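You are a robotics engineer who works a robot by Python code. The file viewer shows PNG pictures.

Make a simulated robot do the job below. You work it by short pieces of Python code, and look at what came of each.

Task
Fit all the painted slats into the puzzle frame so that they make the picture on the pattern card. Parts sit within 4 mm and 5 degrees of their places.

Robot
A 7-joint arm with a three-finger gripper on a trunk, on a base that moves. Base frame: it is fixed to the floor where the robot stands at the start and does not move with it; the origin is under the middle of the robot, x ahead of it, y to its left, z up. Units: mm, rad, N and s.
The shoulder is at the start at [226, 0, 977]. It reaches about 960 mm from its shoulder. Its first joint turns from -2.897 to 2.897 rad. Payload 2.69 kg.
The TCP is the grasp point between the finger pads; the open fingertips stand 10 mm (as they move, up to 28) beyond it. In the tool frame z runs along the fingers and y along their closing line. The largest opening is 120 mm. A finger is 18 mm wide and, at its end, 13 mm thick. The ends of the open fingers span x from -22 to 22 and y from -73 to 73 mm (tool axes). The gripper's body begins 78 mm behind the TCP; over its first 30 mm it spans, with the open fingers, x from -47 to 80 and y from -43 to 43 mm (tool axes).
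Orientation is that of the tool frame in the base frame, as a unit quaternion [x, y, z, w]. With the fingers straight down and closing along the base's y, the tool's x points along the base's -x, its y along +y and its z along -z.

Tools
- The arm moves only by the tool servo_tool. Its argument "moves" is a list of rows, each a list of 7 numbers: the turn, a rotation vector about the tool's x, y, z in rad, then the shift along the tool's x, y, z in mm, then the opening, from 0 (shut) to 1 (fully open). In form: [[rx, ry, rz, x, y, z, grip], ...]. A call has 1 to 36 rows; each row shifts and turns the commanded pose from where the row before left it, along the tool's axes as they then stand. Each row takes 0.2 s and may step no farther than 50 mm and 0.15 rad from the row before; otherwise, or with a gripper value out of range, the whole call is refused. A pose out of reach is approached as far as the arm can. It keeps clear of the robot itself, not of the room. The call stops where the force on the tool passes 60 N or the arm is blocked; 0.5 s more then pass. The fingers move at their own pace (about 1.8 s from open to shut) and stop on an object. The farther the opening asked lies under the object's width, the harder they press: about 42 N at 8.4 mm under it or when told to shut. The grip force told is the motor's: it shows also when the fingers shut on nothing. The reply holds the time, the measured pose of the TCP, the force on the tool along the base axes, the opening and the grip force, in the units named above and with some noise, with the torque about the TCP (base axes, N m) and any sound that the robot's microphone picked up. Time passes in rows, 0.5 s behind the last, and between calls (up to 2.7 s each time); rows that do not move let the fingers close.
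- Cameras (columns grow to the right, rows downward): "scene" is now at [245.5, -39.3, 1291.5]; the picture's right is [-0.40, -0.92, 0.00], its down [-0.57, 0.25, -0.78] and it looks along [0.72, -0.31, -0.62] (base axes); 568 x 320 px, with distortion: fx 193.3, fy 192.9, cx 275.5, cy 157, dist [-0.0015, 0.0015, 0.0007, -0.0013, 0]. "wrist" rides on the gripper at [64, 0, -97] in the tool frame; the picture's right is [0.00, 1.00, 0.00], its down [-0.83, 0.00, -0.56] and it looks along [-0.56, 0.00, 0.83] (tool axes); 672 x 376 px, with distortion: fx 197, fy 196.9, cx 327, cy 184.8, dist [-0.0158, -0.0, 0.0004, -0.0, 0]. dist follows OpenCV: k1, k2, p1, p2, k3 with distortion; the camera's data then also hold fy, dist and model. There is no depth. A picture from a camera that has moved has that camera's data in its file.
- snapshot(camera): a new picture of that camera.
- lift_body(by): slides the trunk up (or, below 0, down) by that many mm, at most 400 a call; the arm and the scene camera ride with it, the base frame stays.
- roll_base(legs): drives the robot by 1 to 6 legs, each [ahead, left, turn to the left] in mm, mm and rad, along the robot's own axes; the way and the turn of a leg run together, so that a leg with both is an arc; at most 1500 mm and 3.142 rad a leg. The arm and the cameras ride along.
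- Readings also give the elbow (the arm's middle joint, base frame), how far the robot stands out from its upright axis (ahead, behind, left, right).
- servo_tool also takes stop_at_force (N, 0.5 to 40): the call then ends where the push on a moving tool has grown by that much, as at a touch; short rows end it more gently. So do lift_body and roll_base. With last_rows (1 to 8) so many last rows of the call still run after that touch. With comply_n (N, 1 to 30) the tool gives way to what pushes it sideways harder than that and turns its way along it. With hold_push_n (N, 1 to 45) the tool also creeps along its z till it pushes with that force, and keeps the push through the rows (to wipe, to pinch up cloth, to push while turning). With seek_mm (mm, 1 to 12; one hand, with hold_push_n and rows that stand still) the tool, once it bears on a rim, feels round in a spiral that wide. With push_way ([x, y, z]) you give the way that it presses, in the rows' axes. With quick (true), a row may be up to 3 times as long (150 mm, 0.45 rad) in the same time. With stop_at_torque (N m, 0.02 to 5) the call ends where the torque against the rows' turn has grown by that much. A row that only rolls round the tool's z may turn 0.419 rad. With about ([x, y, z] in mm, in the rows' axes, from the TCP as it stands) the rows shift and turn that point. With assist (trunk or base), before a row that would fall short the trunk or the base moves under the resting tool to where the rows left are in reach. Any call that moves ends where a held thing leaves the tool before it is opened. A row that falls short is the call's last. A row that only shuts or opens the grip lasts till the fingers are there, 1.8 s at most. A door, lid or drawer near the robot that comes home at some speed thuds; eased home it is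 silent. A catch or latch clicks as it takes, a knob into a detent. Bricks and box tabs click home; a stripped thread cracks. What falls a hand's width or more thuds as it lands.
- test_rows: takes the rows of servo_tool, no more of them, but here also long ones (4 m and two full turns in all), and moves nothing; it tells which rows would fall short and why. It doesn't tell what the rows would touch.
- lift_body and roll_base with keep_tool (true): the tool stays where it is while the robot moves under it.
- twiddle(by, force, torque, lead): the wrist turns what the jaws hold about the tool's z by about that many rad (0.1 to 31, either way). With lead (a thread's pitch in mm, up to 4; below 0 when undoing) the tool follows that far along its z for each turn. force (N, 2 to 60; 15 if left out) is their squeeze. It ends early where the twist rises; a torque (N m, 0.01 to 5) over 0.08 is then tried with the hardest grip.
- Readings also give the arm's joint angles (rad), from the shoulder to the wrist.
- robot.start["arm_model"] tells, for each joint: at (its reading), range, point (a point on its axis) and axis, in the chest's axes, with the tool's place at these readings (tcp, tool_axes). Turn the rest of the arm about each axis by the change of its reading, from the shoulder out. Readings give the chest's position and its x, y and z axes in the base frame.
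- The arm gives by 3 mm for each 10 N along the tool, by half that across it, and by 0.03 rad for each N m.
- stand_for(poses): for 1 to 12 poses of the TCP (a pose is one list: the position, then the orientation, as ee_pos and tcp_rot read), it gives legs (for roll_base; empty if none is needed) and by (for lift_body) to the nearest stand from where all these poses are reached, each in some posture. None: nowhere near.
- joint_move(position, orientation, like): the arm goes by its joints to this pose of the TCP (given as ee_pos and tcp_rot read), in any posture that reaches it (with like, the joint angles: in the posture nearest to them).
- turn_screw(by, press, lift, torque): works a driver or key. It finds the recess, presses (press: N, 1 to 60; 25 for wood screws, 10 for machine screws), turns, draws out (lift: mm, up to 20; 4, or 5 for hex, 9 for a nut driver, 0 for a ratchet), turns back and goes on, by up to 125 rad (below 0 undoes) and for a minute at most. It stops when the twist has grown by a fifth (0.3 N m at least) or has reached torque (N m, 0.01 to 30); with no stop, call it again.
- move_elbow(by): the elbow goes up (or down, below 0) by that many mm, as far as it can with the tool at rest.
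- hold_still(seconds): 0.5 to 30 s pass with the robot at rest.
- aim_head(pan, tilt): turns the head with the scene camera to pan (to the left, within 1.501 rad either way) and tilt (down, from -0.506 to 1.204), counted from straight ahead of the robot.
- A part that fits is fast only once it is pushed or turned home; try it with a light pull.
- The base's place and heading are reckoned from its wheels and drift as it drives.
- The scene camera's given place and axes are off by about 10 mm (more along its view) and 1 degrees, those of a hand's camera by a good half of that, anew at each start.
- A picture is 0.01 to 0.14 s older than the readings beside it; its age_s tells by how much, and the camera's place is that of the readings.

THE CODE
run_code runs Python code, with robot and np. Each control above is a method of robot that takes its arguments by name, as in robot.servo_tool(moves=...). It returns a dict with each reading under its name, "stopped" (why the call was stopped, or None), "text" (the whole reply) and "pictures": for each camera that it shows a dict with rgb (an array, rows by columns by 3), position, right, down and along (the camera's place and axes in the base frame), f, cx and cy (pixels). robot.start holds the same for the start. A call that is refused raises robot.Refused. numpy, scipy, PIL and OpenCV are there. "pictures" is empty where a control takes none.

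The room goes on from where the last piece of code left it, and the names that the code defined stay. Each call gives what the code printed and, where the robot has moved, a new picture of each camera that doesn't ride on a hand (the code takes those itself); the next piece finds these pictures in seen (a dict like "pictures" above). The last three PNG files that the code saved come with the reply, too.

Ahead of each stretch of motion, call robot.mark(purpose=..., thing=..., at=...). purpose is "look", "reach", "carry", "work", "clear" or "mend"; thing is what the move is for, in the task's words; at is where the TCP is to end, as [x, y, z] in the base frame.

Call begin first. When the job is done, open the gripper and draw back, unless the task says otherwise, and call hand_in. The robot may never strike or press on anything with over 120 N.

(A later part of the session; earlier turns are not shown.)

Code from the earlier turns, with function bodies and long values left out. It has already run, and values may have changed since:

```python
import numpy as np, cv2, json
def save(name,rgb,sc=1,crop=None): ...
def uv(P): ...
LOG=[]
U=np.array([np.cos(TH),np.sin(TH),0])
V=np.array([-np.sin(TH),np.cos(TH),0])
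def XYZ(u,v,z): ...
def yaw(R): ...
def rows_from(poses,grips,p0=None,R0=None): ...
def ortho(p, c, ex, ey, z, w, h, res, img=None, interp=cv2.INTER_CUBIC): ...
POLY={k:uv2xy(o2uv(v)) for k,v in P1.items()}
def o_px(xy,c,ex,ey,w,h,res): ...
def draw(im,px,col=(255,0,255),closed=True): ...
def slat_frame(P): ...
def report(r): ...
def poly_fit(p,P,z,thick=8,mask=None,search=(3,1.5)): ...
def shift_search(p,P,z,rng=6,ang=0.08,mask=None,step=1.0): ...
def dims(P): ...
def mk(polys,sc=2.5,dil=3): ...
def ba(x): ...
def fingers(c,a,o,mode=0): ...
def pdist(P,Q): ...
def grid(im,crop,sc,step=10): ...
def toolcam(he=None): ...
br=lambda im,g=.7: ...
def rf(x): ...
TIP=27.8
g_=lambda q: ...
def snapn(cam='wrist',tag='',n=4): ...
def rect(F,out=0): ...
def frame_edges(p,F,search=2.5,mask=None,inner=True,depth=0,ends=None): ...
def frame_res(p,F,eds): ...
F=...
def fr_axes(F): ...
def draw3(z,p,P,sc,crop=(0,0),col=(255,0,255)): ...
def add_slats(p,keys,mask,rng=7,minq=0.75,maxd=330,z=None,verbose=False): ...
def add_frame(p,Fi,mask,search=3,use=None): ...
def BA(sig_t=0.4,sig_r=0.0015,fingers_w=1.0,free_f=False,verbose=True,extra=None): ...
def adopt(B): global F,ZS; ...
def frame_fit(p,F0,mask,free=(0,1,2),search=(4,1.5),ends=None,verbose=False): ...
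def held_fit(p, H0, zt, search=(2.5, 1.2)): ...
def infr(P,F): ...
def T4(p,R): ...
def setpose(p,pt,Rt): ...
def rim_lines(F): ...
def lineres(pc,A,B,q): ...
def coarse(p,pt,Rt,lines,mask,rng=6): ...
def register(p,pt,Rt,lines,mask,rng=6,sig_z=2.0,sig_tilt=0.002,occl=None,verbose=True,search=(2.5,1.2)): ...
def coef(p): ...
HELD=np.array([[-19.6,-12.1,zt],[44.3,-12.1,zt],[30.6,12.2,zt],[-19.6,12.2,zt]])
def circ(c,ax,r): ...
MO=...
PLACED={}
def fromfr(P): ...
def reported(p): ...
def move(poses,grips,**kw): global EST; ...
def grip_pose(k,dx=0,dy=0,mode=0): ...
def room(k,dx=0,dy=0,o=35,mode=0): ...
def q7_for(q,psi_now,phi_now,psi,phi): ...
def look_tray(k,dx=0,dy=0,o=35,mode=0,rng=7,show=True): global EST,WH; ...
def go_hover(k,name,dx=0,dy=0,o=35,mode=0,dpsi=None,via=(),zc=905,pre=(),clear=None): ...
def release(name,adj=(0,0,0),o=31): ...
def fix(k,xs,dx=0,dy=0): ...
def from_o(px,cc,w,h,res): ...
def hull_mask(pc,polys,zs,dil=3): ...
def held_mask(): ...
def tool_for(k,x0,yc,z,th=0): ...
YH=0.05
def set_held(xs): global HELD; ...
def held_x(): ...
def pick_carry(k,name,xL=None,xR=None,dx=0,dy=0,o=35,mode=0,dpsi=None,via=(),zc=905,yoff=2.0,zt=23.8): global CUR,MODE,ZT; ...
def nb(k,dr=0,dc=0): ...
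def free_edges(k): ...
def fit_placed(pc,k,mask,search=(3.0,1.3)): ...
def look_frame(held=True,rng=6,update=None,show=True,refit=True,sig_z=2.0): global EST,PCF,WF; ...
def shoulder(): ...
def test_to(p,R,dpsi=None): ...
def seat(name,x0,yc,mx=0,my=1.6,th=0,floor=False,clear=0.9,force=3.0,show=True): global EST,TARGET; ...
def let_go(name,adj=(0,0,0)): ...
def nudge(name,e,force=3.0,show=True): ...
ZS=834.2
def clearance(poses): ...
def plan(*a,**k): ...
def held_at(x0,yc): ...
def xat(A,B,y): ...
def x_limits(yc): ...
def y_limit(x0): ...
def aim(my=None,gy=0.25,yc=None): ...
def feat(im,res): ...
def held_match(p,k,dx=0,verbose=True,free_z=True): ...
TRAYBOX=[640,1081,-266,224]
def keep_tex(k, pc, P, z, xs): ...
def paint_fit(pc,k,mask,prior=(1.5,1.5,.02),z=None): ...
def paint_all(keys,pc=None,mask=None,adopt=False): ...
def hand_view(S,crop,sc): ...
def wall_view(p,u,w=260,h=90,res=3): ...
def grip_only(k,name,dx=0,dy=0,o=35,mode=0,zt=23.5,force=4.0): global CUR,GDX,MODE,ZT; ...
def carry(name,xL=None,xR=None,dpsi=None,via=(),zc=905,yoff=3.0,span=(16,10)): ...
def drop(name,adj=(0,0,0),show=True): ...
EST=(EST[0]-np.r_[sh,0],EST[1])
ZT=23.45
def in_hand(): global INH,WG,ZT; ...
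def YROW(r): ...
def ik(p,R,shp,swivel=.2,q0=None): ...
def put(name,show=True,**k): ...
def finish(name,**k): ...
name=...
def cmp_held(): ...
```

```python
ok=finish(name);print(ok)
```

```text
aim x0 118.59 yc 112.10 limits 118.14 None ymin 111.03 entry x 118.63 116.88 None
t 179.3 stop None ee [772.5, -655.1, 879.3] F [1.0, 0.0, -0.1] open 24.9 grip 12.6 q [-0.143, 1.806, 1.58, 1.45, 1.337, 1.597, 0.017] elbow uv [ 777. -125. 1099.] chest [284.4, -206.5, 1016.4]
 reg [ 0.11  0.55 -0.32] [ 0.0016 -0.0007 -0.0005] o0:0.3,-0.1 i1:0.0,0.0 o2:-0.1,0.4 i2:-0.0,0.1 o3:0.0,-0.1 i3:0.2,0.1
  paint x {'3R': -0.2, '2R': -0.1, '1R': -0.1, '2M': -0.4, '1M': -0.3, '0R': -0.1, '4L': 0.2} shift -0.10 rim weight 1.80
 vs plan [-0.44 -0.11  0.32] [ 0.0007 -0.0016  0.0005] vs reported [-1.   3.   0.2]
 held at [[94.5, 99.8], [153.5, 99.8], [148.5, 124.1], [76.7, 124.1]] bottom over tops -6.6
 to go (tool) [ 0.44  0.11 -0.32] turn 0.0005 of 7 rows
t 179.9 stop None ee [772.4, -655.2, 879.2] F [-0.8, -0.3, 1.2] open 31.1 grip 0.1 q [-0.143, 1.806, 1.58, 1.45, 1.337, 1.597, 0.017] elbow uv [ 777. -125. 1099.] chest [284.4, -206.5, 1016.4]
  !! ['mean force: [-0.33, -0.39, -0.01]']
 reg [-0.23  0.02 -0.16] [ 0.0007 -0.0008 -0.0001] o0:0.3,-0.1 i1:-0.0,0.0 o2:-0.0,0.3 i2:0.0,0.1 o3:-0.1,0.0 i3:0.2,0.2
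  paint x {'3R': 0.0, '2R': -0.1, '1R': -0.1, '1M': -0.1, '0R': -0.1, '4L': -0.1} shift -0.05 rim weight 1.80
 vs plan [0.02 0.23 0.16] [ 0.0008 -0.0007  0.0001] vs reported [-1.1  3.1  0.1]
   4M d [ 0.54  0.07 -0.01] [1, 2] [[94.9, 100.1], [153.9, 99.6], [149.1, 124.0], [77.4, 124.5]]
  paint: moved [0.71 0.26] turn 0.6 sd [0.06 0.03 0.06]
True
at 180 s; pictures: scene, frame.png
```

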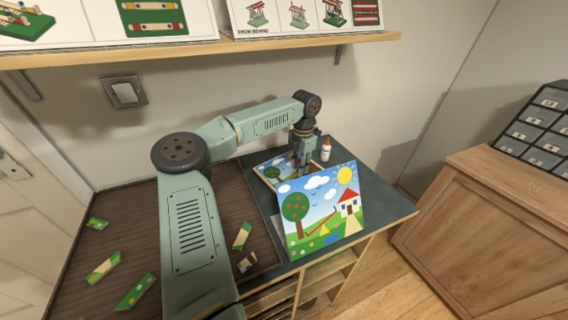

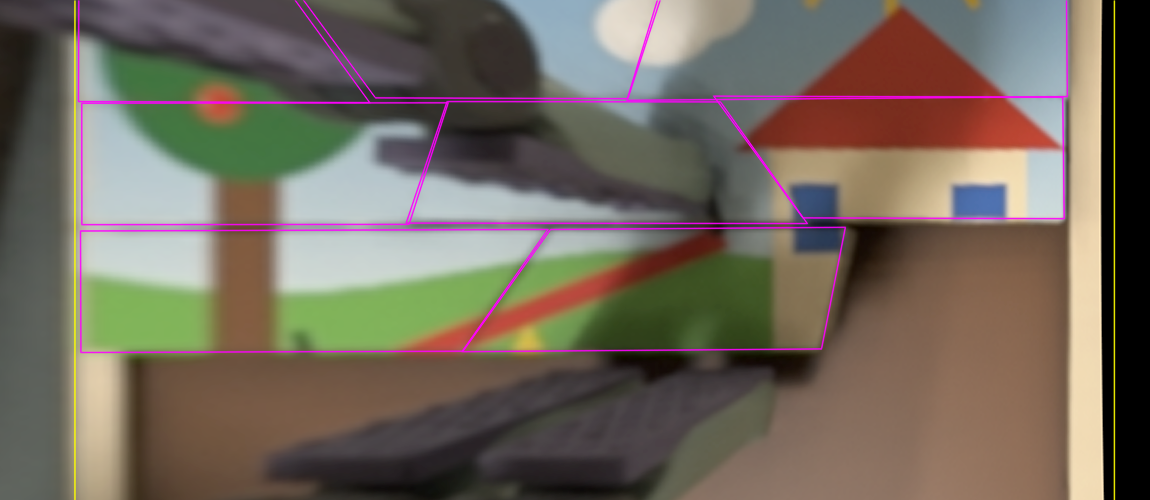

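```python
name='fifth row right slat (door)';print(dims(POLY['4R']).round(1).tolist(),[(dx,room('4R',dx=dx,o=32)) for dx in(0,-3,3)])
SH=-30*U+8*V;g,a,R1=grip_pose('4R');p2=np.r_[g,ZS+TIP+13];p3=p2-SH;p0,R0=EST;dp=-((yaw(R0)-yaw(R1))%(2*np.pi));print(dp)
poses=plan(p0,R0,[np.r_[p0[:2],913],XYZ(885,-260,915),XYZ(790,-185,912),np.r_[p3[:2],900],p3],R1,dp,rot_span=(14,10))
t=robot.test_rows(moves=rows_from(poses,[.3]*36,*EST))['text'];print(t,clearance([(p3,R1),(p2,R1)]));assert 'every row' in t
robot.mark(purpose='reach',thing=name,at=p2.tolist());r=move(poses,32);assert not r['stopped']
LAST=robot.roll_base(legs=[[-30,8,0]]);report(LAST);EST=(EST[0]+SH,EST[1]);look_tray('4R',o=32,rng=9)
```

```text
[[-20.2, 12.1], [24.4, 12.1], [24.6, -12.1], [-26.0, -12.1]] [(0, [(-0.2, 'front'), (7.6, '6R')]), (-3, [(0.8, 'front'), (7.6, '6R')]), (3, [(-1.3, 'front'), (7.6, '6R')])]
-3.027263485757376
 path 24 {'card': 37, 'wall': 165, 'shelf': 55}
every row is in reach {'card': 46, 'wall': 381, 'shelf': 172}
t 185.2 stop None ee [634.4, -359.2, 878.8] F [0.3, -0.7, 0.0] open 31.1 grip 0.1 q [-0.988, 1.59, 1.237, 2.484, 1.288, 1.761, 2.822] elbow uv [ 650.  145. 1037.] chest [283.9, -205.7, 1019.5]
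t 186.2 stop None ee [606.9, -345.4, 878.6] F [0.0, 1.0, 0.1] open 31.1 grip 0.1 q [-0.988, 1.59, 1.237, 2.482, 1.288, 1.761, 2.82] elbow uv [ 623.  154. 1038.] chest [257.9, -193.9, 1019.1]
  frames differ [1.0, 10.0, 28.0, 9.0, 2.0, 0.0]
4R arrive err [-2.7 -5.2  2.7] [0.007 0.005 0.011] moved [-3.  -1.8] score 7.9 x [-20.1  24.2  24.6 -26. ] w 24.2 24.3 [1.1, 1.1, 1.1, 1.5]
 room [(-2.8, 'front'), (10.8, '6R')]
at 186 s; pictures: scene, hover.png
```

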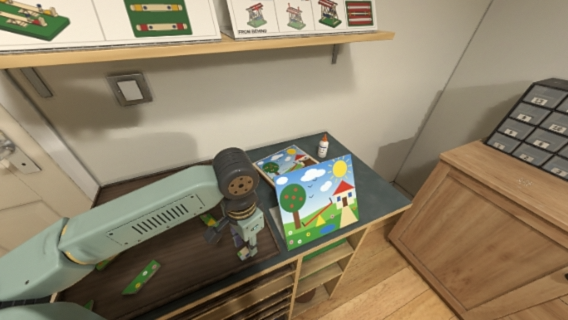

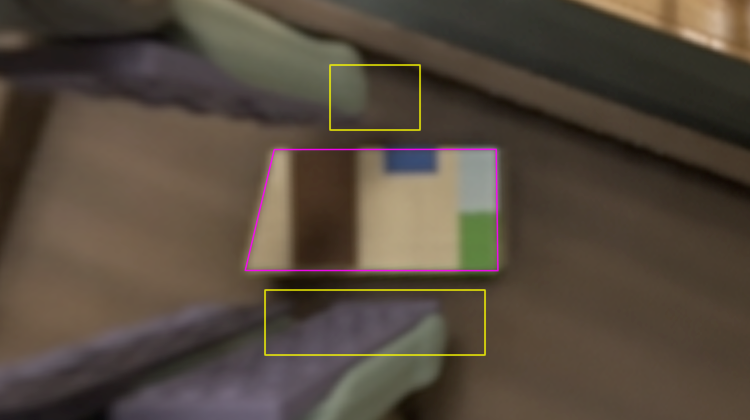

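```python
pc=setpose(WH,*WH['est']);cc=XYZ(660,-185,0);im=br(ortho(pc,cc,-V,U,ZS,120,90,8),.55)
draw(im,o_px(POLY['4R'],cc,-V,U,120,90,8))
for f in fingers(*grip_pose('4R',-7,-1)[:2],31.1,0): draw(im,o_px(f,cc,-V,U,120,90,8),(255,255,0))
save('o1.png',im);print(uv(pc['position']))
```

```text
[[ 641. -138.  967.]]
at 186 s; pictures: o1.png
```

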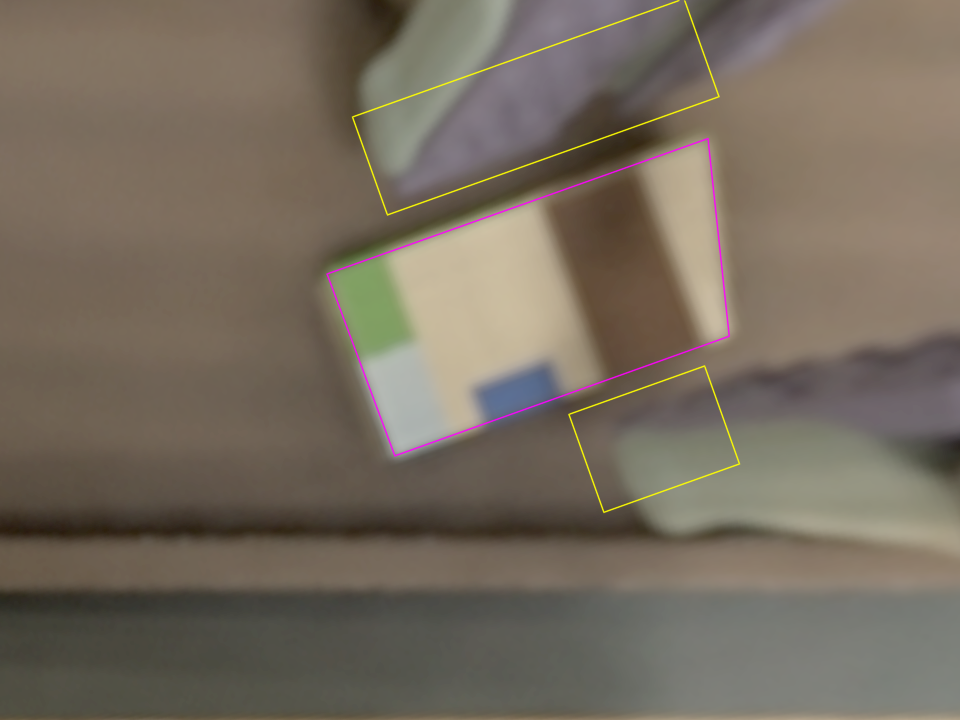

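```python
lib=open('lib12.py').read()
i0=lib.index("    r=move([(p1,R1)],21.5)");i1=lib.index("    return 23<r")
lib=lib[:i0]+"    r=move([(p1,R1)],21.5);in_hand()\n"+lib[i1:];open('lib12.py','w').write(lib);exec(lib)
TRAYBOX[0]=638
if grip_only('4R',name,dx=-6.5,dy=-.7,o=32,zt=23.3):
    dp=(F[2]+np.pi-yaw(EST[1]))%(2*np.pi)
    carry(name,xR=F[4]+1,yoff=9,dpsi=dp,via=[(790,-180,912),(890,-260,915)]);aim()
```

```text
t 187.7 stop None ee [606.8, -347.5, 856.8] F [0.3, 0.3, 0.2] open 31.1 grip 0.1 q [-0.988, 1.562, 1.3, 2.499, 1.36, 1.74, 2.836] elbow uv [ 624.  150. 1028.] chest [258.0, -193.9, 1019.0]
t 188.3 stop None ee [606.7, -347.5, 856.9] F [0.4, 0.3, -0.2] open 24.6 grip 12.6 q [-0.988, 1.564, 1.3, 2.499, 1.36, 1.74, 2.836] elbow uv [ 622.  154. 1026.] chest [258.0, -193.9, 1019.1]
  !! ['mean force: [0.35, -0.04, 0.08]']
 in hand: ends -0.53 (q 2.1) -0.54 (q 1.2) paint [-0.32  0.04 -0.16] [0.15 0.05 0.28] -> [-0.41 -0.16] sides [-12.1 -12.2  11.8  12.1]
 path 24 {'card': 36, 'wall': 161, 'shelf': 55}
t 193.6 stop None ee [766.3, -701.8, 891.7] F [-0.6, 0.3, -0.9] open 24.6 grip 12.3 q [0.07, 1.862, 1.723, 1.133, 1.246, 1.562, 0.145] elbow uv [ 739. -190. 1119.] chest [257.8, -193.9, 1019.5]
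 reg [ 0.36  3.28 -0.36] [-0.0034 -0.0016  0.0004] o0:0.1,-0.0 o1:0.1,0.1 i1:0.0,2.3 o2:0.1,0.1 i2:0.2,-0.0 o3:-0.0,-0.2 i3:0.0,0.1
  paint x {'3R': -0.5, '2R': 0.1, '4M': 0.6, '1R': -0.2, '0R': 0.1, '1M': 0.2} shift -0.01 rim weight 2.46
 vs plan [-4.29 -2.24  0.03] [ 0.0024  0.0028 -0.0045] vs reported [-1.5  2.2 -0.4]
 slip check: near end -0.11 (q 1.5) far end 0.25 (q 0.6) sides [-14.3 -11.8  12.3  11.4] paint [-0.45 -0.05  0.36] at grip [-0.41  0.04 -0.16]
   3R d [-0.   -0.11 -0.01] [2] [[127.1, 73.5], [196.9, 73.3], [197.4, 97.6], [145.1, 97.8]]
   4L d [ 0.    0.17 -0.  ] [2] [[0.9, 100.6], [94.4, 100.1], [77.3, 124.5], [1.1, 124.9]]
   4M d [ 0.    0.18 -0.  ] [2] [[94.9, 100.3], [153.9, 99.7], [149.2, 124.1], [77.4, 124.8]]
 held at [[151.4, 106.7], [196.0, 106.5], [196.1, 130.8], [145.7, 131.0]] bottom over tops 6.0
 aim x0 168.48 yc 112.10 limits 168.45 169.18 ymin 109.89 entry x 167.46 165.74 169.18
at 194 s; pictures: scene, frame.png
```

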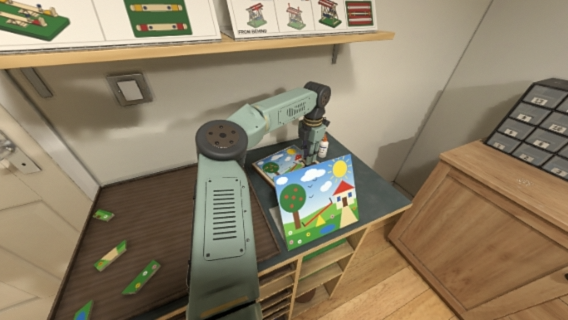

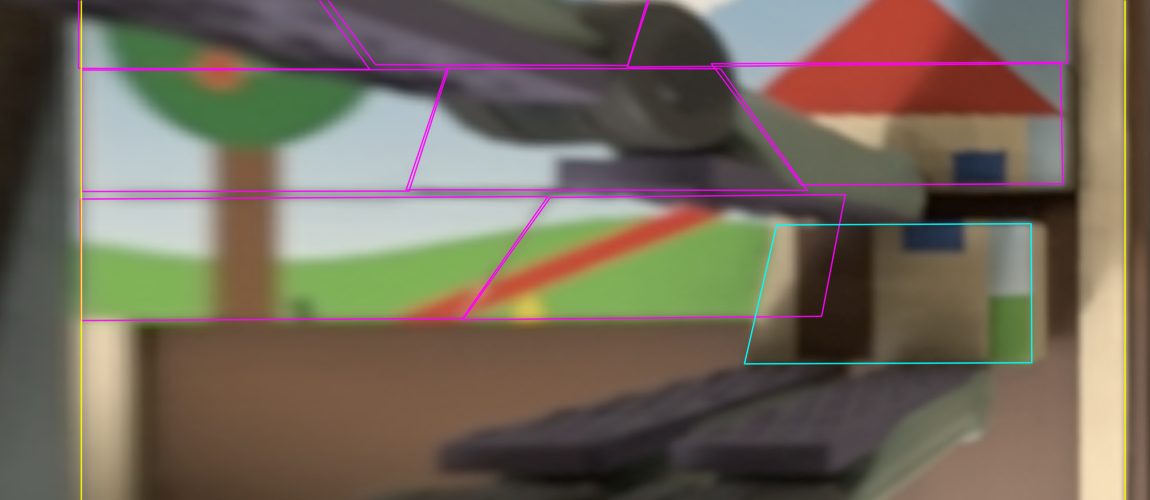

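```python
lib=open('lib9.py').read().replace("    xm,lo2,hi2=xs(yc+my,1);","""    over=both and c=='R' and ZTOP+TIP+.9-ZT-10>F[3]+.8
    if over and auto: my=5.0
    xm,lo2,hi2=xs(yc+my,1)
    if over: xm=max(xm,lo2+2.2)
    """).replace("    r=int(CUR[0]);c=CUR[1]\n","    r=int(CUR[0]);c=CUR[1];auto=my is None\n");open('lib9.py','w').write(lib);exec(lib)
if finish(name):
    name='sixth row left slat (white flower)';print(dims(POLY['5L']).round(1).tolist(),[(dx,room('5L',dx=dx,o=33)) for dx in(0,-4,-8)])
```

```text
aim x0 168.48 yc 112.10 limits 168.45 169.18 ymin 109.89 entry x 169.68 167.48 169.18
t 195.7 stop None ee [773.7, -705.3, 878.2] F [0.0, -0.5, -0.1] open 24.6 grip 12.6 q [0.084, 1.841, 1.733, 1.096, 1.255, 1.557, 0.176] elbow uv [ 739. -192. 1110.] chest [258.0, -193.9, 1019.5]
 reg [ 0.34  0.11 -0.44] [-0.0003 -0.     -0.004 ] o0:-0.0,0.0 o1:0.0,0.0 i1:0.0,0.1 o2:-0.1,0.1 i2:0.0,0.0 o3:-0.1,-0.1 i3:-0.1,-0.1
  paint x {'3R': 0.1, '2R': 0.1, '4M': 0.4, '1R': 0.0, '0R': 0.1, '1M': 0.1} shift 0.04 rim weight 2.62
 vs plan [-0.14 -0.34  0.44] [0.     0.0003 0.004 ] vs reported [-1.9  2.7  0.2]
 held at [[154.3, 99.6], [198.9, 99.7], [198.8, 124.0], [148.4, 123.8]] bottom over tops -4.9
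 to go (tool) [ 0.14  0.34 -0.44] turn 0.0040 of 9 rows
t 196.2 stop None ee [773.7, -705.3, 878.3] F [0.2, 0.4, -0.2] open 31.3 grip 0.1 q [0.084, 1.841, 1.733, 1.096, 1.255, 1.557, 0.176] elbow uv [ 739. -192. 1110.] chest [257.9, -193.9, 1019.5]
  !! ['mean force: [0.08, 0.25, 0.6]']
 reg [0.06 0.05 0.06] [-0.0003 -0.0002  0.0011] o0:0.1,-0.1 o1:-0.0,0.1 i1:0.0,0.1 o2:0.1,0.0 i2:0.1,0.0 o3:-0.0,-0.1 i3:-0.2,0.1
  paint x {'3R': 0.8, '2R': -0.1, '4M': 0.1, '1R': -0.1, '0R': -0.1, '1M': 0.0} shift 0.02 rim weight 2.48
 vs plan [-0.07 -0.06 -0.06] [ 0.0002  0.0003 -0.0011] vs reported [-1.8  2.8  0.2]
   4R d [-0.   0.3  0. ] [2] [[154.4, 99.8], [198.9, 100.1], [198.8, 124.4], [148.4, 124.1]]
  paint: moved [0.47 0.23] turn 0.1 sd [0.05 0.11 0.22]
[[-28.1, 13.5], [23.7, 14.2], [29.2, -14.2], [-27.8, -13.5]] [(0, [(9.0, 'left'), (98.7, 'back')]), (-4, [(12.1, 'left'), (101.2, 'back')]), (-8, [(15.2, 'left'), (103.7, 'back')])]
at 196 s; pictures: scene, frame.png
```

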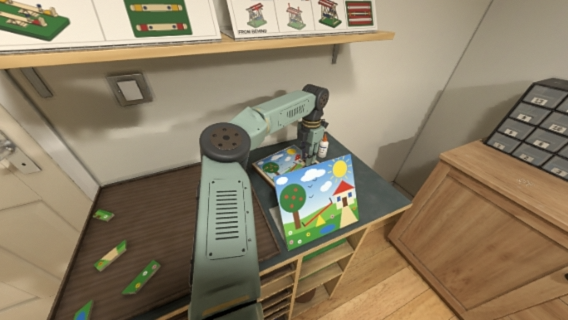

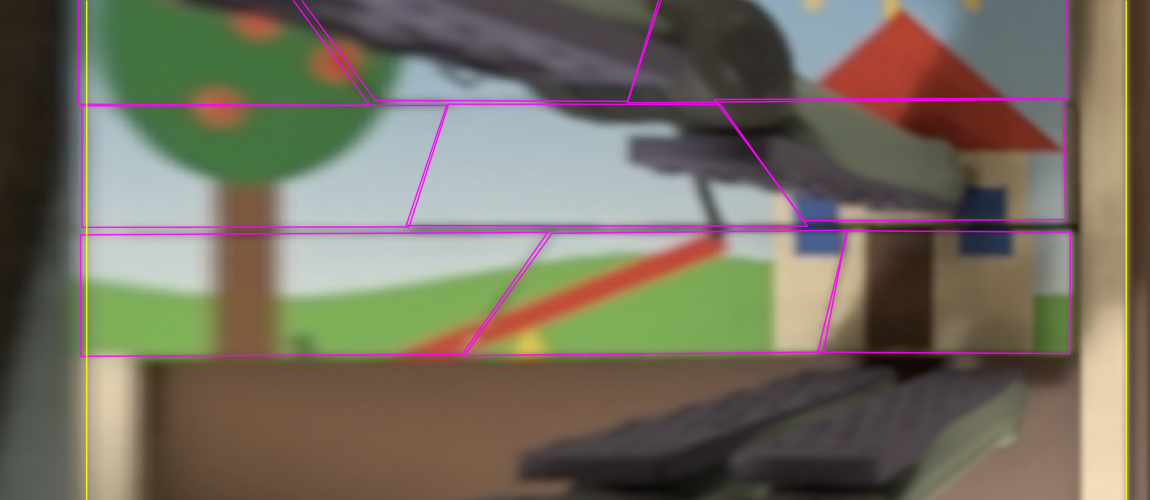

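```python
p=[q for q in LOG if q['tag']=='hover3M'][-1];pc=setpose(p,*p['est']);c,a=slat_frame(POLY['5L']);d=np.array([np.cos(a),np.sin(a)]);n=np.array([-d[1],d[0]])
P=np.array([c+x*d+y*n for x,y in((-28,12.2),(32,12.2),(24,-12.2),(-28,-12.2))]);P,v=shift_search(pc,P,ZS,9,.14,MO);P,E=poly_fit(pc,P,ZS,10,MO,(5,2,1.2));print(dims(P).round(1).tolist(),[None if e is None else round(e['qual'],1) for e in E])
im=br(ortho(pc,c,np.r_[d,0],np.r_[n,0],ZS,110,60,6),.7);draw(im,o_px(P,c,d,n,110,60,6));save('o1.png',im);P5L=P
```

```text
[[-27.0, 12.2], [24.9, 12.1], [27.1, -12.1], [-26.4, -12.2]] [1.4, 0.1, 1.0, 0.5]
at 196 s; pictures: o1.png
```

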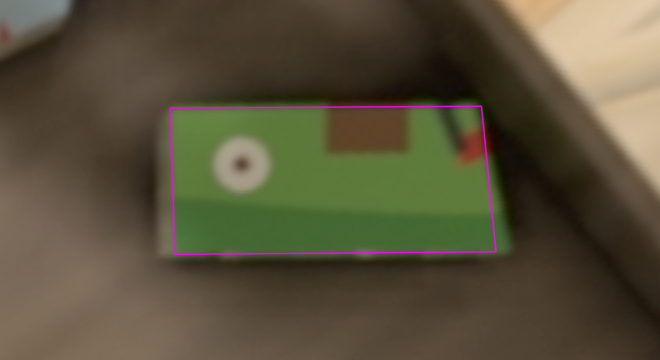

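```python
P=P5L.copy();P[2]+=2.7*d;P[1]+=.3*d;POLY['5L']=P;print(room('5L',dx=-3,o=33))
go_hover('5L',name,dx=-3,o=33,via=[(900,-250,915)])
```

```text
[(10.3, 'left'), (99.6, 'back')]
 path 20 {'card': 89, 'wall': 100, 'shelf': 55}
t 200.6 stop None ee [959.9, -36.7, 876.2] F [0.4, 0.9, 0.6] open 33.2 grip 0.1 q [-1.103, 1.857, 1.74, 1.173, 1.244, 1.536, -0.944] elbow uv [ 580.  163. 1113.] chest [258.6, -193.1, 1018.2]
5L arrive err [-4.2 -0.9  1.6] [0.004 0.002 0.005] moved [-1.5 -0.8] score 5.8 x [-27.6  22.7  28.8 -27.2] w 24.3 24.3 [0.8, 1.2, 1.3, 1.2]
 room [(11.2, 'left'), (100.8, 'back')]
at 201 s; pictures: scene, hover.png
```

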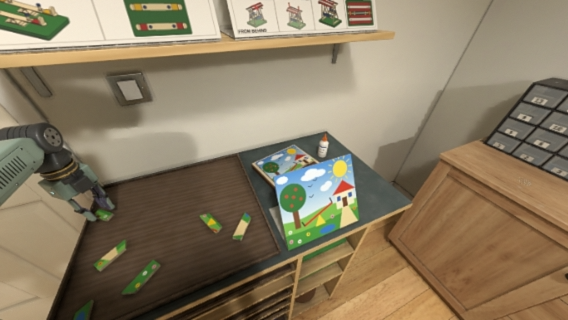

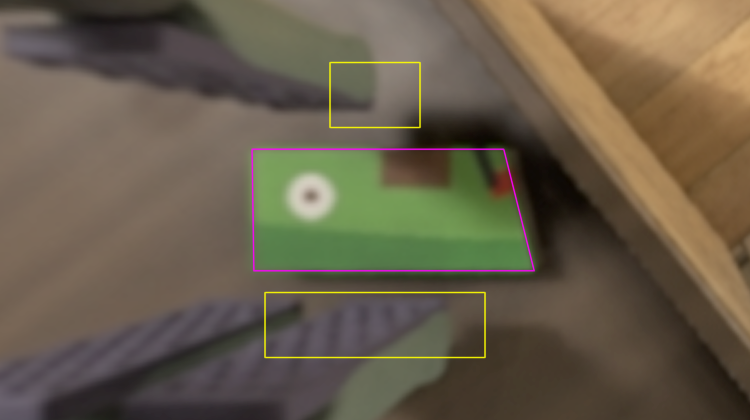

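```python
pick_carry('5L',name,xL=4,dx=-1,o=33,yoff=3.5,via=[(885,-220,915)],zt=23.8);aim()
```

```text
path 19 {'card': 37, 'wall': 97, 'shelf': 55}
t 202.4 stop None ee [964.0, -35.6, 858.3] F [-0.7, 0.3, 0.3] open 24.7 grip 13.0 q [-1.091, 1.831, 1.758, 1.159, 1.26, 1.515, -0.929] elbow uv [ 588.  166. 1107.] chest [258.5, -193.1, 1018.2]
 in hand: ends 0.11 (q 1.4) 0.17 (q 1.2) paint [-0.25  0.01  0.77] [0.16 0.05 0.29] -> [-0.16  0.44] sides [-12.8 -12.   12.1  12.3]
t 206.7 stop None ee [746.4, -566.2, 891.2] F [0.0, -0.2, -0.2] open 24.7 grip 11.9 q [-0.361, 1.854, 1.552, 1.663, 1.281, 1.562, 0.023] elbow uv [ 731.  -38. 1121.] chest [258.5, -193.1, 1018.2]
 reg [ 2.26 -1.04  2.07] [-0.0002  0.     -0.0023] o2:0.1,0.1 i2:0.2,0.1 o3:-0.0,0.0
  paint x {'4L': 0.8, '4M': 1.8, '3M': 0.1, '3L': 0.3, '2M': 0.8, '2L': 0.0} shift 0.47 rim weight 1.00
 vs plan [ 1.2  -4.49 -2.53] [-0.0052  0.0015  0.0014] vs reported [0.  0.  2.1]
 slip check: near end 0.18 (q 1.5) far end -0.06 (q 1.5) sides [-13.7 -11.8  13.6  12.4] paint [-0.34  0.07  0.45] at grip [-0.16  0.01  0.44]
   4L d [-0.   -0.84  0.  ] [2] [[1.5, 99.7], [95.0, 99.4], [77.9, 123.7], [1.6, 124.0]]
   4M d [-0.   -0.65  0.  ] [2] [[96.5, 99.6], [155.5, 99.1], [150.7, 123.5], [79.0, 124.1]]
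 held at [[5.1, 124.0], [55.2, 124.1], [61.3, 148.4], [5.1, 148.3]] bottom over tops 8.1
 aim x0 27.46 yc 137.10 limits 26.56 None ymin 136.15 entry x 28.26 26.56 None
at 207 s; pictures: scene, frame.png
```

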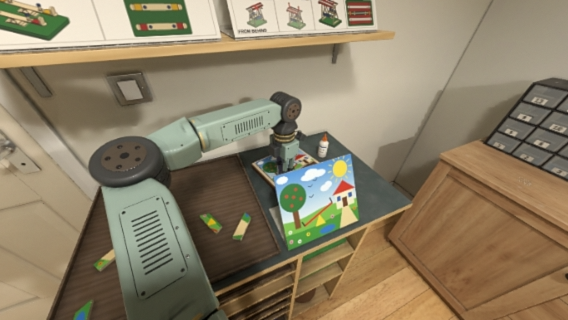

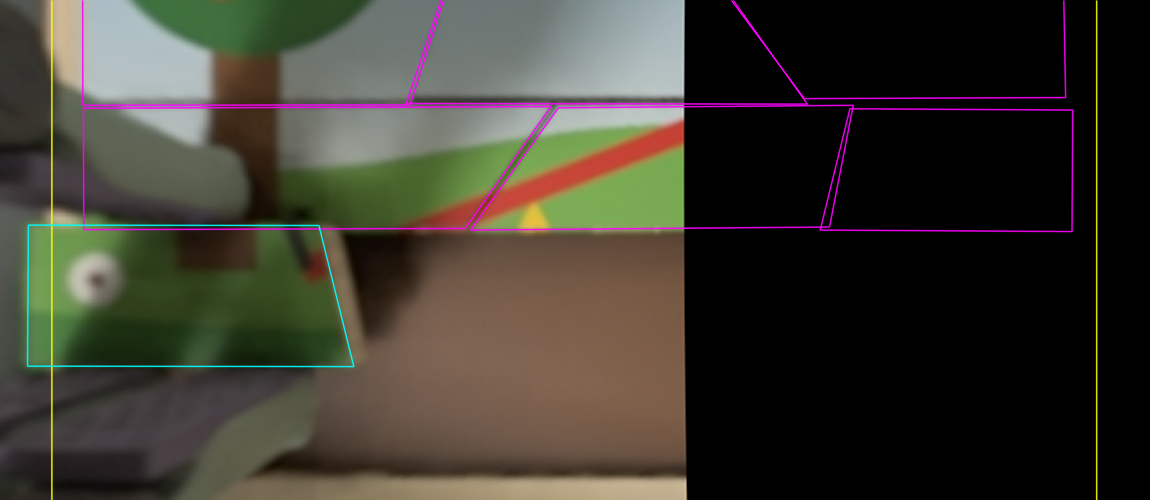

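```python
PLACED['4L']=np.array([[0.9,100.6],[94.4,100.1],[77.3,124.5],[1.1,124.9]]);PLACED['4M']=np.array([[95.2,100.3],[154.2,99.7],[149.5,124.1],[77.7,124.8]]);PLACED['2M'][:,0]-=.55;PLACED['3L'][:,0]-=.2
lib=open('lib3.py').read();src=lib[lib.index('def register'):].replace("th,se,mask,tr,","th,se,mask_o if (mask_o is not None and nm[0]=='o') else mask,tr,").replace("search=(2.5,1.2)):","search=(2.5,1.2),mask_o=None):");open('lib3b.py','w').write(src);exec(src)
lib=open('lib5.py').read().replace("rng=rng,sig_z=sig_z);pc=","rng=rng,sig_z=sig_z,mask_o=m0|hull_mask(pc,polys,[ZTOP,ZTOP-6],1));pc=").replace("sig_z=2.0,again","sig_z=0.5,again")
lib=lib.replace("    m0=(MF|held_mask())","    elif rng<=3: pt=pt.copy();pt[2]=(pt[2]+pr[2])/2\n    m0=(MF|held_mask())");open('lib5.py','w').write(lib);exec(lib)
lib=open('lib3.py').read();src=lib[lib.index('def coarse'):lib.index('def register')].replace("[-1.5,0,1.5]","[0.]");exec(src)
EST=(np.r_[EST[0][:2],reported(WF)[0][2]],EST[1]);look_frame(rng=2,again=True,refit=False);aim()
```

```text
reg [-0.73  1.07  0.08] [ 0.0002  0.0004 -0.    ] o0:0.0,-0.0 o2:0.2,0.2 i2:0.3,0.2 o3:-0.1,0.1
  paint x {'4L': -0.0, '4M': 1.0, '3M': 0.4, '3L': 0.1, '2M': -0.0, '2L': -0.1} shift 0.08 rim weight 1.00
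 vs plan [-1.16  0.72 -0.08] [-0.0004 -0.0002  0.    ] vs reported [-0.7  1.2  0.1]
   4L d [-0.   -0.08  0.01] [2] [[1.0, 100.3], [94.5, 100.3], [77.2, 124.6], [1.0, 124.6]]
   4M d [0.   0.13 0.  ] [2] [[95.9, 100.4], [154.9, 99.9], [150.2, 124.3], [78.4, 124.9]]
 held at [[3.9, 124.8], [54.1, 124.8], [60.1, 149.2], [3.9, 149.1]] bottom over tops 6.1
 aim x0 27.46 yc 137.10 limits 26.56 None ymin 136.75 entry x 28.26 26.56 None
at 207 s; pictures: frame.png
```

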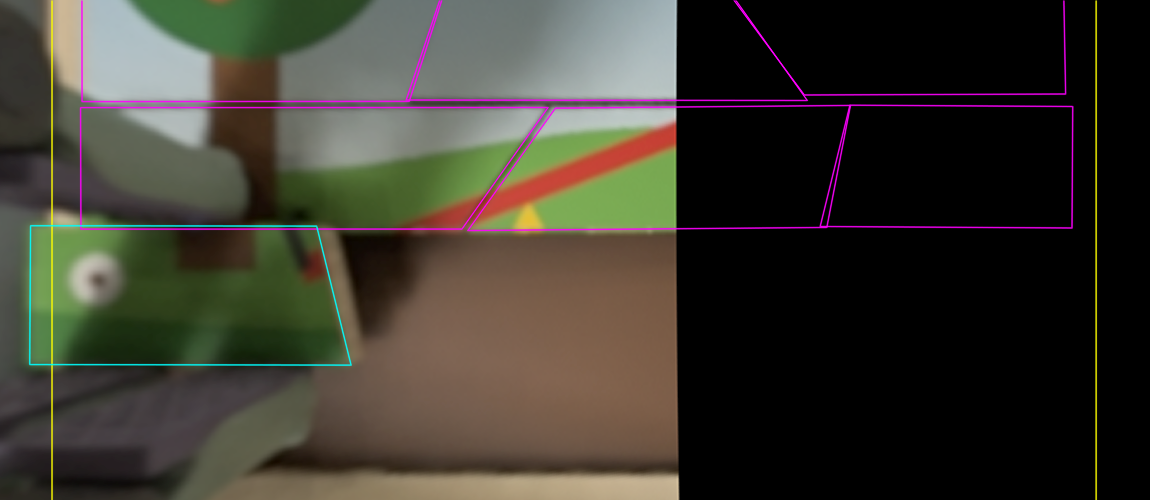

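```python
if finish(name):
    name='sixth row middle slat (yellow stand)';print(room('5M'));go_hover('5M',name,via=[(880,-240,915)])
```

```text
aim x0 27.46 yc 137.10 limits 26.56 None ymin 136.75 entry x 28.26 26.56 None
t 208.5 stop None ee [745.6, -564.4, 878.8] F [0.2, -0.1, -0.1] open 24.7 grip 11.6 q [-0.368, 1.845, 1.567, 1.691, 1.306, 1.541, 0.007] elbow uv [ 730.  -38. 1115.] chest [258.6, -193.1, 1018.2]
 reg [-0.24 -1.01  0.33] [-0.0011 -0.0002 -0.0009] o0:-0.0,0.0 o2:0.2,0.1 i2:0.3,0.0 o3:-0.1,0.1
  paint x {'4L': 0.0, '4M': 0.4, '3L': -0.1, '3M': 0.3, '2M': 0.1, '2L': -0.0} shift 0.09 rim weight 1.00
 vs plan [ 0.92  0.25 -0.06] [0.0002 0.0011 0.0009] vs reported [0.1 1.7 0.6]
 held at [[1.9, 125.2], [52.0, 125.2], [58.1, 149.5], [1.8, 149.5]] bottom over tops -5.5
 to go (tool) [-0.92 -0.25  0.06] turn 0.0009 of 8 rows
t 209.0 stop None ee [745.3, -563.0, 880.0] F [-0.5, -0.3, 0.1] open 24.7 grip 11.6 q [-0.37, 1.845, 1.567, 1.691, 1.306, 1.541, 0.009] elbow uv [ 732.  -37. 1117.] chest [258.5, -193.1, 1018.2]
 reg [ 0.65 -0.09 -0.01] [-0.0008  0.0002 -0.0005] o0:-0.1,0.0 o2:0.2,0.1 i2:0.4,0.0 o3:-0.1,0.1
  paint x {'4L': -0.2, '4M': 0.3, '3L': 0.0, '3M': 0.3, '2M': 0.1, '2L': 0.0} shift 0.05 rim weight 1.00
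 vs plan [ 0.05 -0.65 -0.06] [-0.0002  0.0008  0.0005] vs reported [ 0.6  1.2 -0.1]
 held at [[1.2, 124.5], [51.3, 124.6], [57.4, 148.9], [1.1, 148.8]] bottom over tops -5.4
 to go (tool) [-0.23  0.4   0.12] turn 0.0005
t 209.6 stop None ee [745.3, -562.9, 880.1] F [0.3, -0.5, -0.3] open 31.1 grip 0.1 q [-0.37, 1.845, 1.567, 1.691, 1.306, 1.541, 0.009] elbow uv [ 732.  -37. 1117.] chest [258.5, -193.1, 1018.2]
  !! ['mean force: [0.26, 0.02, 0.19]']
 reg [-0.09 -0.3  -0.04] [ 0.0002 -0.0008  0.0015] o0:0.1,-0.1 o2:0.2,0.0 i2:0.3,0.0 o3:-0.2,0.2
  paint x {'4L': -0.4, '4M': 0.2, '3L': 0.2, '3M': 0.2, '2M': 0.2, '2L': 0.2} shift 0.11 rim weight 1.00
 vs plan [ 0.18  0.09 -0.05] [ 0.0008 -0.0002 -0.0015] vs reported [ 0.5  0.9 -0.1]
   5L d [ 0.24 -0.06  0.  ] [1] [[1.5, 124.4], [51.6, 124.6], [57.6, 148.9], [1.3, 148.7]]
  paint: moved [0.29 0.9 ] turn 0.2 sd [0.05 0.05 0.13]
[(48.1, '6R'), (113.4, 'right')]
 path 15 {'card': 39, 'wall': 157, 'shelf': 55}
t 213.1 stop None ee [741.5, -296.3, 874.2] F [-0.9, -0.1, 0.3] open 35.0 grip 0.0 q [-1.141, 1.871, 1.475, 2.154, 1.274, 1.489, -1.473] elbow uv [ 570.  168. 1132.] chest [256.7, -192.8, 1021.1]
  frames differ [6.0, 32.0, 4.0, 14.0, 14.0, 0.0]
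5M arrive err [-3.   0.4 -0.1] [ 0.005 -0.007  0.001] moved [-1.6 -0.3] score 6.5 x [-39.5  45.4  31.7 -33.6] w 24.4 24.3 [0.9, 0.6, 1.0, 1.2]
 room [(46.8, '6R'), (112.9, 'right')]
at 213 s; pictures: scene, frame.png, hover.png
```

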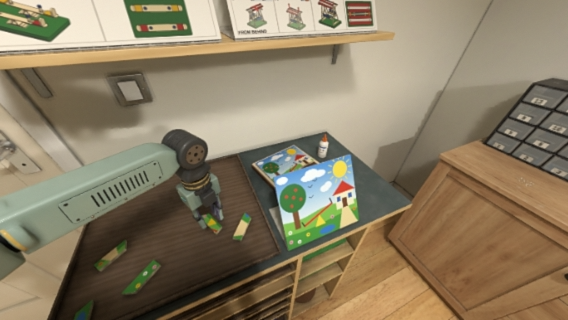

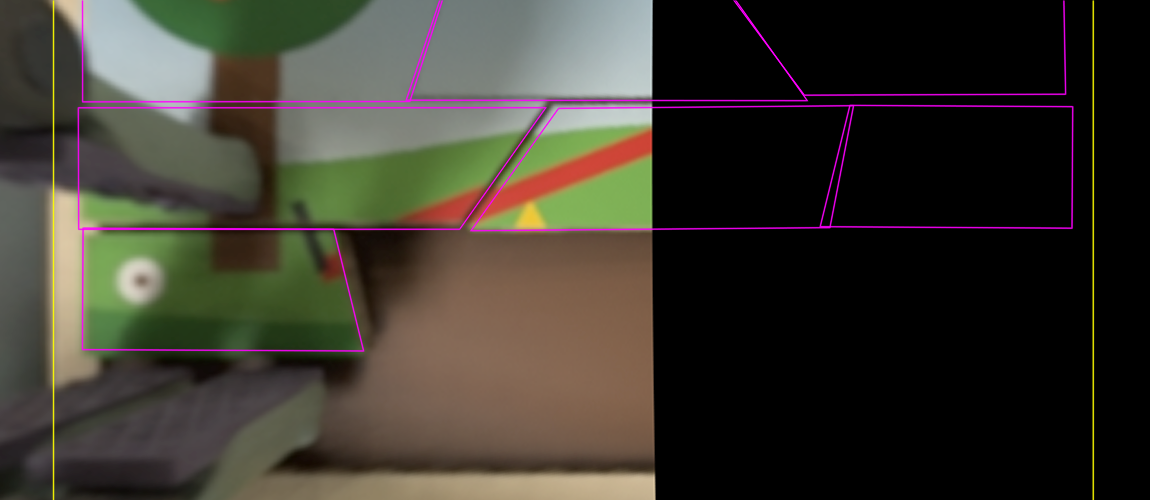

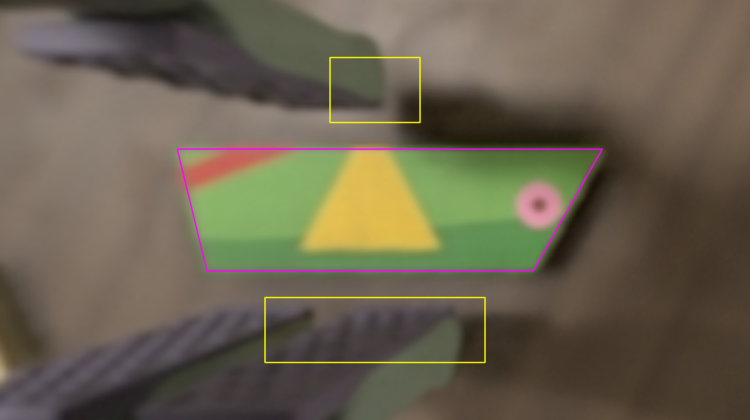

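```python
PLACED['5L'][:,1]+=.7;PLACED['4L'][:,1]-=.8
pick_carry('5M',name,xL=55.5,dx=1,yoff=3.5,via=[(880,-240,915)],zt=23.8);aim()
```

```text
path 15 {'card': 52, 'wall': 153, 'shelf': 55}
t 214.6 stop None ee [744.6, -297.4, 858.6] F [0.1, 0.3, 0.6] open 24.2 grip 12.9 q [-1.134, 1.85, 1.51, 2.15, 1.304, 1.468, -1.459] elbow uv [ 570.  170. 1118.] chest [256.8, -192.8, 1021.0]
  frames differ [33.0, 26.0, 32.0, 23.0, 32.0, 0.0]
 in hand: ends -0.81 (q 0.3) -0.62 (q 1.2) paint [-0.71 -0.03  0.2 ] [0.1  0.03 0.18] -> [-0.71  0.1 ] sides [-12.5 -12.   12.1  12.2]
t 218.0 stop None ee [745.1, -632.8, 891.5] F [-0.3, 0.0, 0.2] open 24.2 grip 12.6 q [-0.169, 1.772, 1.517, 1.475, 1.375, 1.646, 0.005] elbow uv [ 747. -104. 1096.] chest [256.8, -192.8, 1021.3]
 reg [ 0.94  0.87 -0.29] [ 0.0002  0.0012 -0.0015] o0:-0.0,-0.0 o2:0.1,0.1 i2:0.2,0.1 o3:0.1,-0.1
  paint x {'4M': -0.9, '4R': 0.5, '3M': 0.2, '3R': 0.0, '2R': 0.6, '2M': -0.2, '5L': 0.5} shift 0.53 rim weight 0.29
 vs plan [-0.72 -2.25 -0.23] [-0.0014 -0.002  -0.0015] vs reported [-0.4  2.  -0.3]
 slip check: near end -0.46 (q 0.6) far end 0.01 (q 0.4) sides [-11.8 -12.9  13.9  12.1] paint [-0.82  0.    0.6 ] at grip [-0.71 -0.03  0.1 ]
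   4M d [-0.   -0.22 -0.  ] [2] [[95.9, 100.2], [154.9, 99.6], [150.2, 124.0], [78.4, 124.7]]
   4R d [ 0.   -0.17  0.  ] [2] [[155.2, 99.6], [199.8, 100.0], [199.6, 124.3], [149.2, 123.8]]
   5L d [-0.    0.53 -0.  ] [2] [[1.4, 125.7], [51.6, 125.8], [57.6, 150.1], [1.4, 150.0]]
 held at [[54.0, 126.3], [139.0, 126.2], [125.2, 150.5], [60.0, 150.6]] bottom over tops 6.1
 aim x0 93.13 yc 137.12 limits 92.68 None ymin 136.87 entry x 94.88 93.13 None
at 218 s; pictures: scene, frame.png
```

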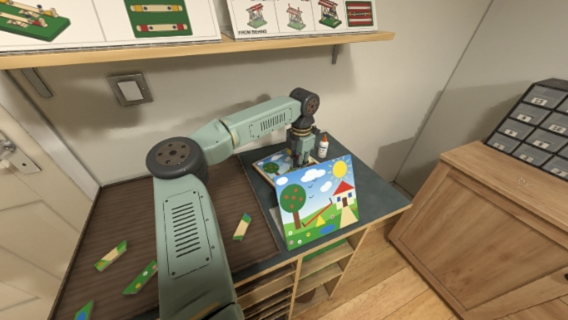

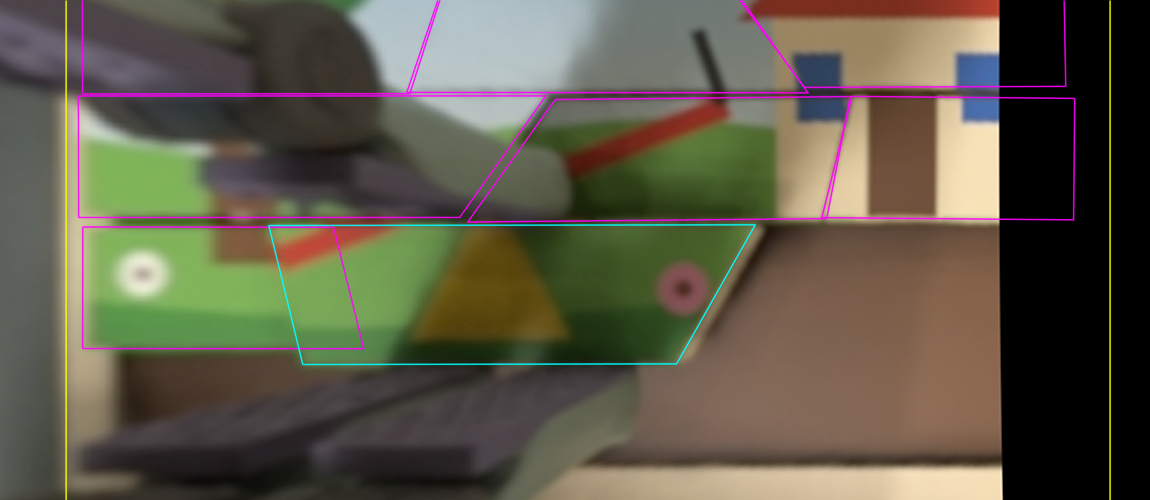

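```python
if finish(name):
    name='sixth row right slat (upper path)';print(room('5R'));g,a,R1=grip_pose('5R');dp=(yaw(R1)-yaw(EST[1]))%(2*np.pi);go_hover('5R',name,dpsi=dp,via=[(885,-240,915)])
```

```text
aim x0 93.13 yc 137.12 limits 92.68 None ymin 136.87 entry x 94.88 93.13 None
t 219.9 stop None ee [746.5, -628.6, 879.1] F [-0.6, -0.3, 0.8] open 24.2 grip 12.2 q [-0.18, 1.758, 1.529, 1.492, 1.388, 1.628, 0.01] elbow uv [ 749. -103. 1089.] chest [256.8, -192.8, 1021.3]
 reg [-0.44 -0.1  -0.01] [-0.      0.0009 -0.0058] o0:-0.0,-0.0 o2:0.1,0.2 i2:0.3,0.1 o3:0.0,-0.0
  paint x {'4M': -0.3, '4R': 0.2, '3M': -0.0, '3R': 0.1, '2R': 0.2, '4L': 0.7, '2M': -0.1, '5L': 0.5} shift 0.22 rim weight 0.29
 vs plan [-0.13  0.44  0.26] [-0.0009  0.      0.0058] vs reported [-0.7  1.3  0.2]
 held at [[51.5, 125.2], [136.5, 125.7], [122.6, 149.9], [57.3, 149.5]] bottom over tops -5.5
 to go (tool) [ 0.13 -0.44 -0.26] turn 0.0058 of 8 rows
t 220.5 stop None ee [746.4, -628.6, 879.2] F [0.4, -0.3, 0.4] open 31.2 grip 0.1 q [-0.18, 1.758, 1.529, 1.494, 1.388, 1.628, 0.01] elbow uv [ 749. -103. 1089.] chest [256.7, -192.8, 1021.3]
  !! ['mean force: [0.49, 0.22, -0.19]']
 reg [-0.11 -0.28  0.19] [ 0.      0.0002 -0.0002] o0:0.0,-0.0 o2:0.1,0.2 i2:0.2,0.1 o3:0.0,-0.0
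  paint x {'4M': 0.0, '4R': -0.1, '3M': 0.1, '3R': 0.1, '2R': 0.1, '4L': 0.9, '2M': 0.1, '5L': -0.1} shift 0.20 rim weight 0.29
 vs plan [ 0.08  0.11 -0.09] [-0.0002 -0.      0.0002] vs reported [-0.7  1.2  0.3]
   5M d [-0.    0.28  0.  ] [2] [[51.5, 125.4], [136.5, 126.1], [122.5, 150.3], [57.3, 149.7]]
  paint: moved [0.72 0.34] turn 0.1 sd [0.05 0.04 0.06]
[(53.7, 'left'), (126.0, 'front')]
 path 27 {'card': 54, 'wall': 144, 'shelf': 55}
t 226.4 stop None ee [799.7, -54.4, 874.7] F [0.4, 0.9, 0.7] open 35.1 grip 0.0 q [-1.55, 1.902, 1.574, 1.876, 1.25, 1.466, -2.534] elbow uv [ 436.  215. 1134.] chest [257.3, -192.5, 1017.9]
5R arrive err [-4.7 -2.5 -0.2] [-0.006  0.     0.009] moved [-0.4 -1. ] score 7.8 x [-26.1  36.1  36.3 -39.6] w 24.5 24.3 [1.4, 1.0, 1.4, 1.2]
 room [(54.8, 'left'), (125.7, 'front')]
at 226 s; pictures: scene, frame.png, hover.png
```

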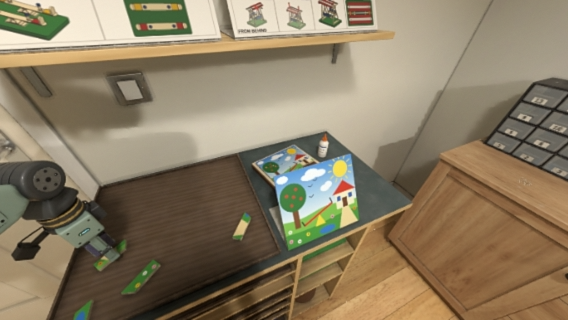

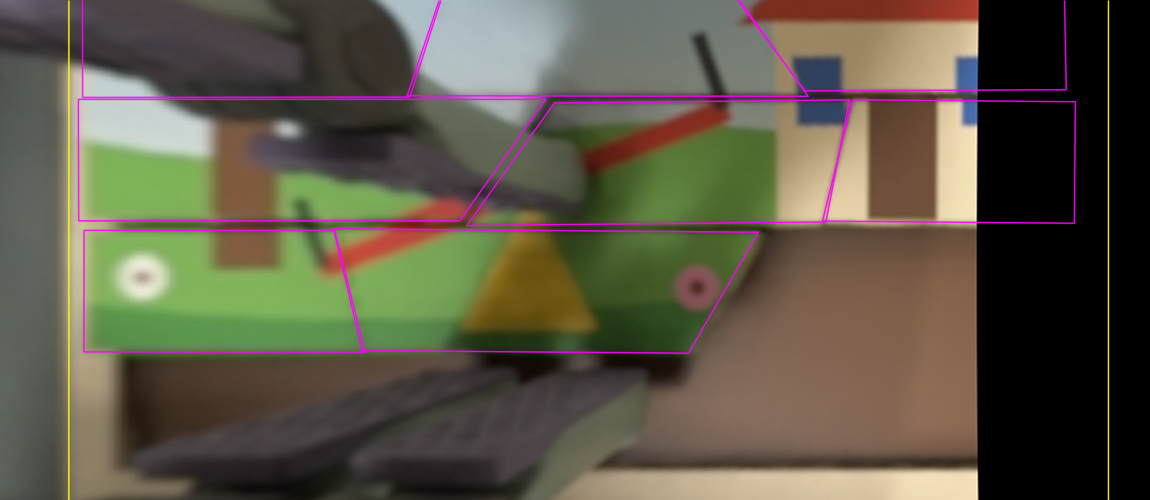

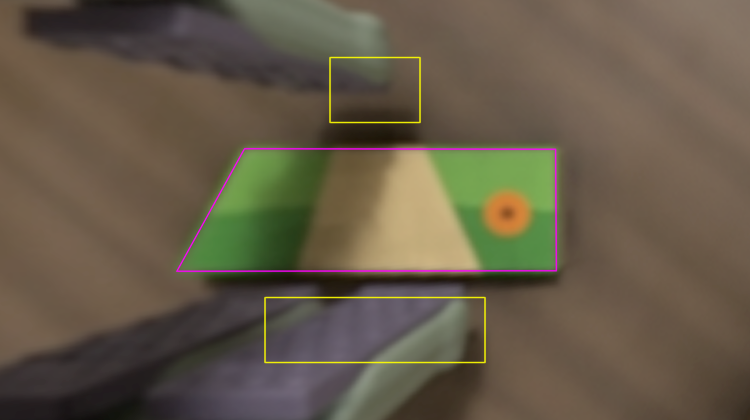

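```python
PLACED['5M'][:,0]+=.6
g,a,R1=grip_pose('5R');dp=-((yaw(R1)-(F[2]+np.pi))%(2*np.pi))
pick_carry('5R',name,xR=F[4]+2.5,dx=1.5,yoff=6,dpsi=dp,via=[(890,-240,915)],zt=23.0);aim()
```

```text
path 27 {'card': 66, 'wall': 138, 'shelf': 55}
t 228.2 stop None ee [802.6, -51.7, 857.3] F [-0.9, -0.7, 0.2] open 24.7 grip 12.6 q [-1.539, 1.883, 1.606, 1.878, 1.286, 1.442, -2.52] elbow uv [ 444.  213. 1128.] chest [257.4, -192.5, 1017.8]
 in hand: ends 0.20 (q 1.2) -0.15 (q 1.4) paint [0.09 0.21 0.02] [0.1  0.04 0.2 ] -> [ 0.11 -0.17] sides [-12.6 -12.   12.4  12.1]
t 234.1 stop None ee [742.9, -700.7, 889.6] F [-0.3, 0.4, 0.1] open 24.7 grip 12.2 q [0.04, 1.747, 1.531, 1.229, 1.414, 1.669, 0.051] elbow uv [ 746. -177. 1083.] chest [257.9, -193.8, 1018.8]
 reg [-1.07  3.68 -0.34] [-0.0018 -0.0004 -0.0022] o0:0.1,-0.1 o1:0.1,0.0 i1:-0.1,1.2 o2:0.1,0.1 i2:1.1,0.0 o3:-0.0,-0.2
  paint x {'4R': -0.6, '3R': 0.0, '2R': -0.5, '5M': -0.3, '1R': -0.0} shift -0.13 rim weight 1.94
 vs plan [-4.23  0.04  1.84] [-0.0018  0.0028  0.0026] vs reported [-2.1  2.9 -0.3]
 slip check: near end 0.03 (q 1.3) far end 0.42 (q 0.2) sides [-12.3 -12.1  12.5  12.1] paint [-0.2   0.24  0.78] at grip [ 0.11  0.21 -0.17]
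   4R d [-0.    0.19 -0.  ] [2] [[155.0, 99.8], [199.5, 100.1], [199.3, 124.4], [149.0, 124.1]]
   5L d [ 0.    0.16 -0.  ] [2] [[1.6, 125.9], [51.8, 125.8], [57.9, 150.1], [1.7, 150.2]]
   5M d [-0.    0.14 -0.  ] [2] [[51.9, 125.6], [136.9, 126.1], [122.9, 150.3], [57.7, 149.9]]
 held at [[135.9, 131.0], [198.2, 131.1], [198.1, 155.4], [122.3, 155.2]] bottom over tops 4.3
 aim x0 164.17 yc 137.10 limits 164.8 164.87 ymin 136.59 entry x 164.12 161.92 164.87
at 234 s; pictures: scene, frame.png
```

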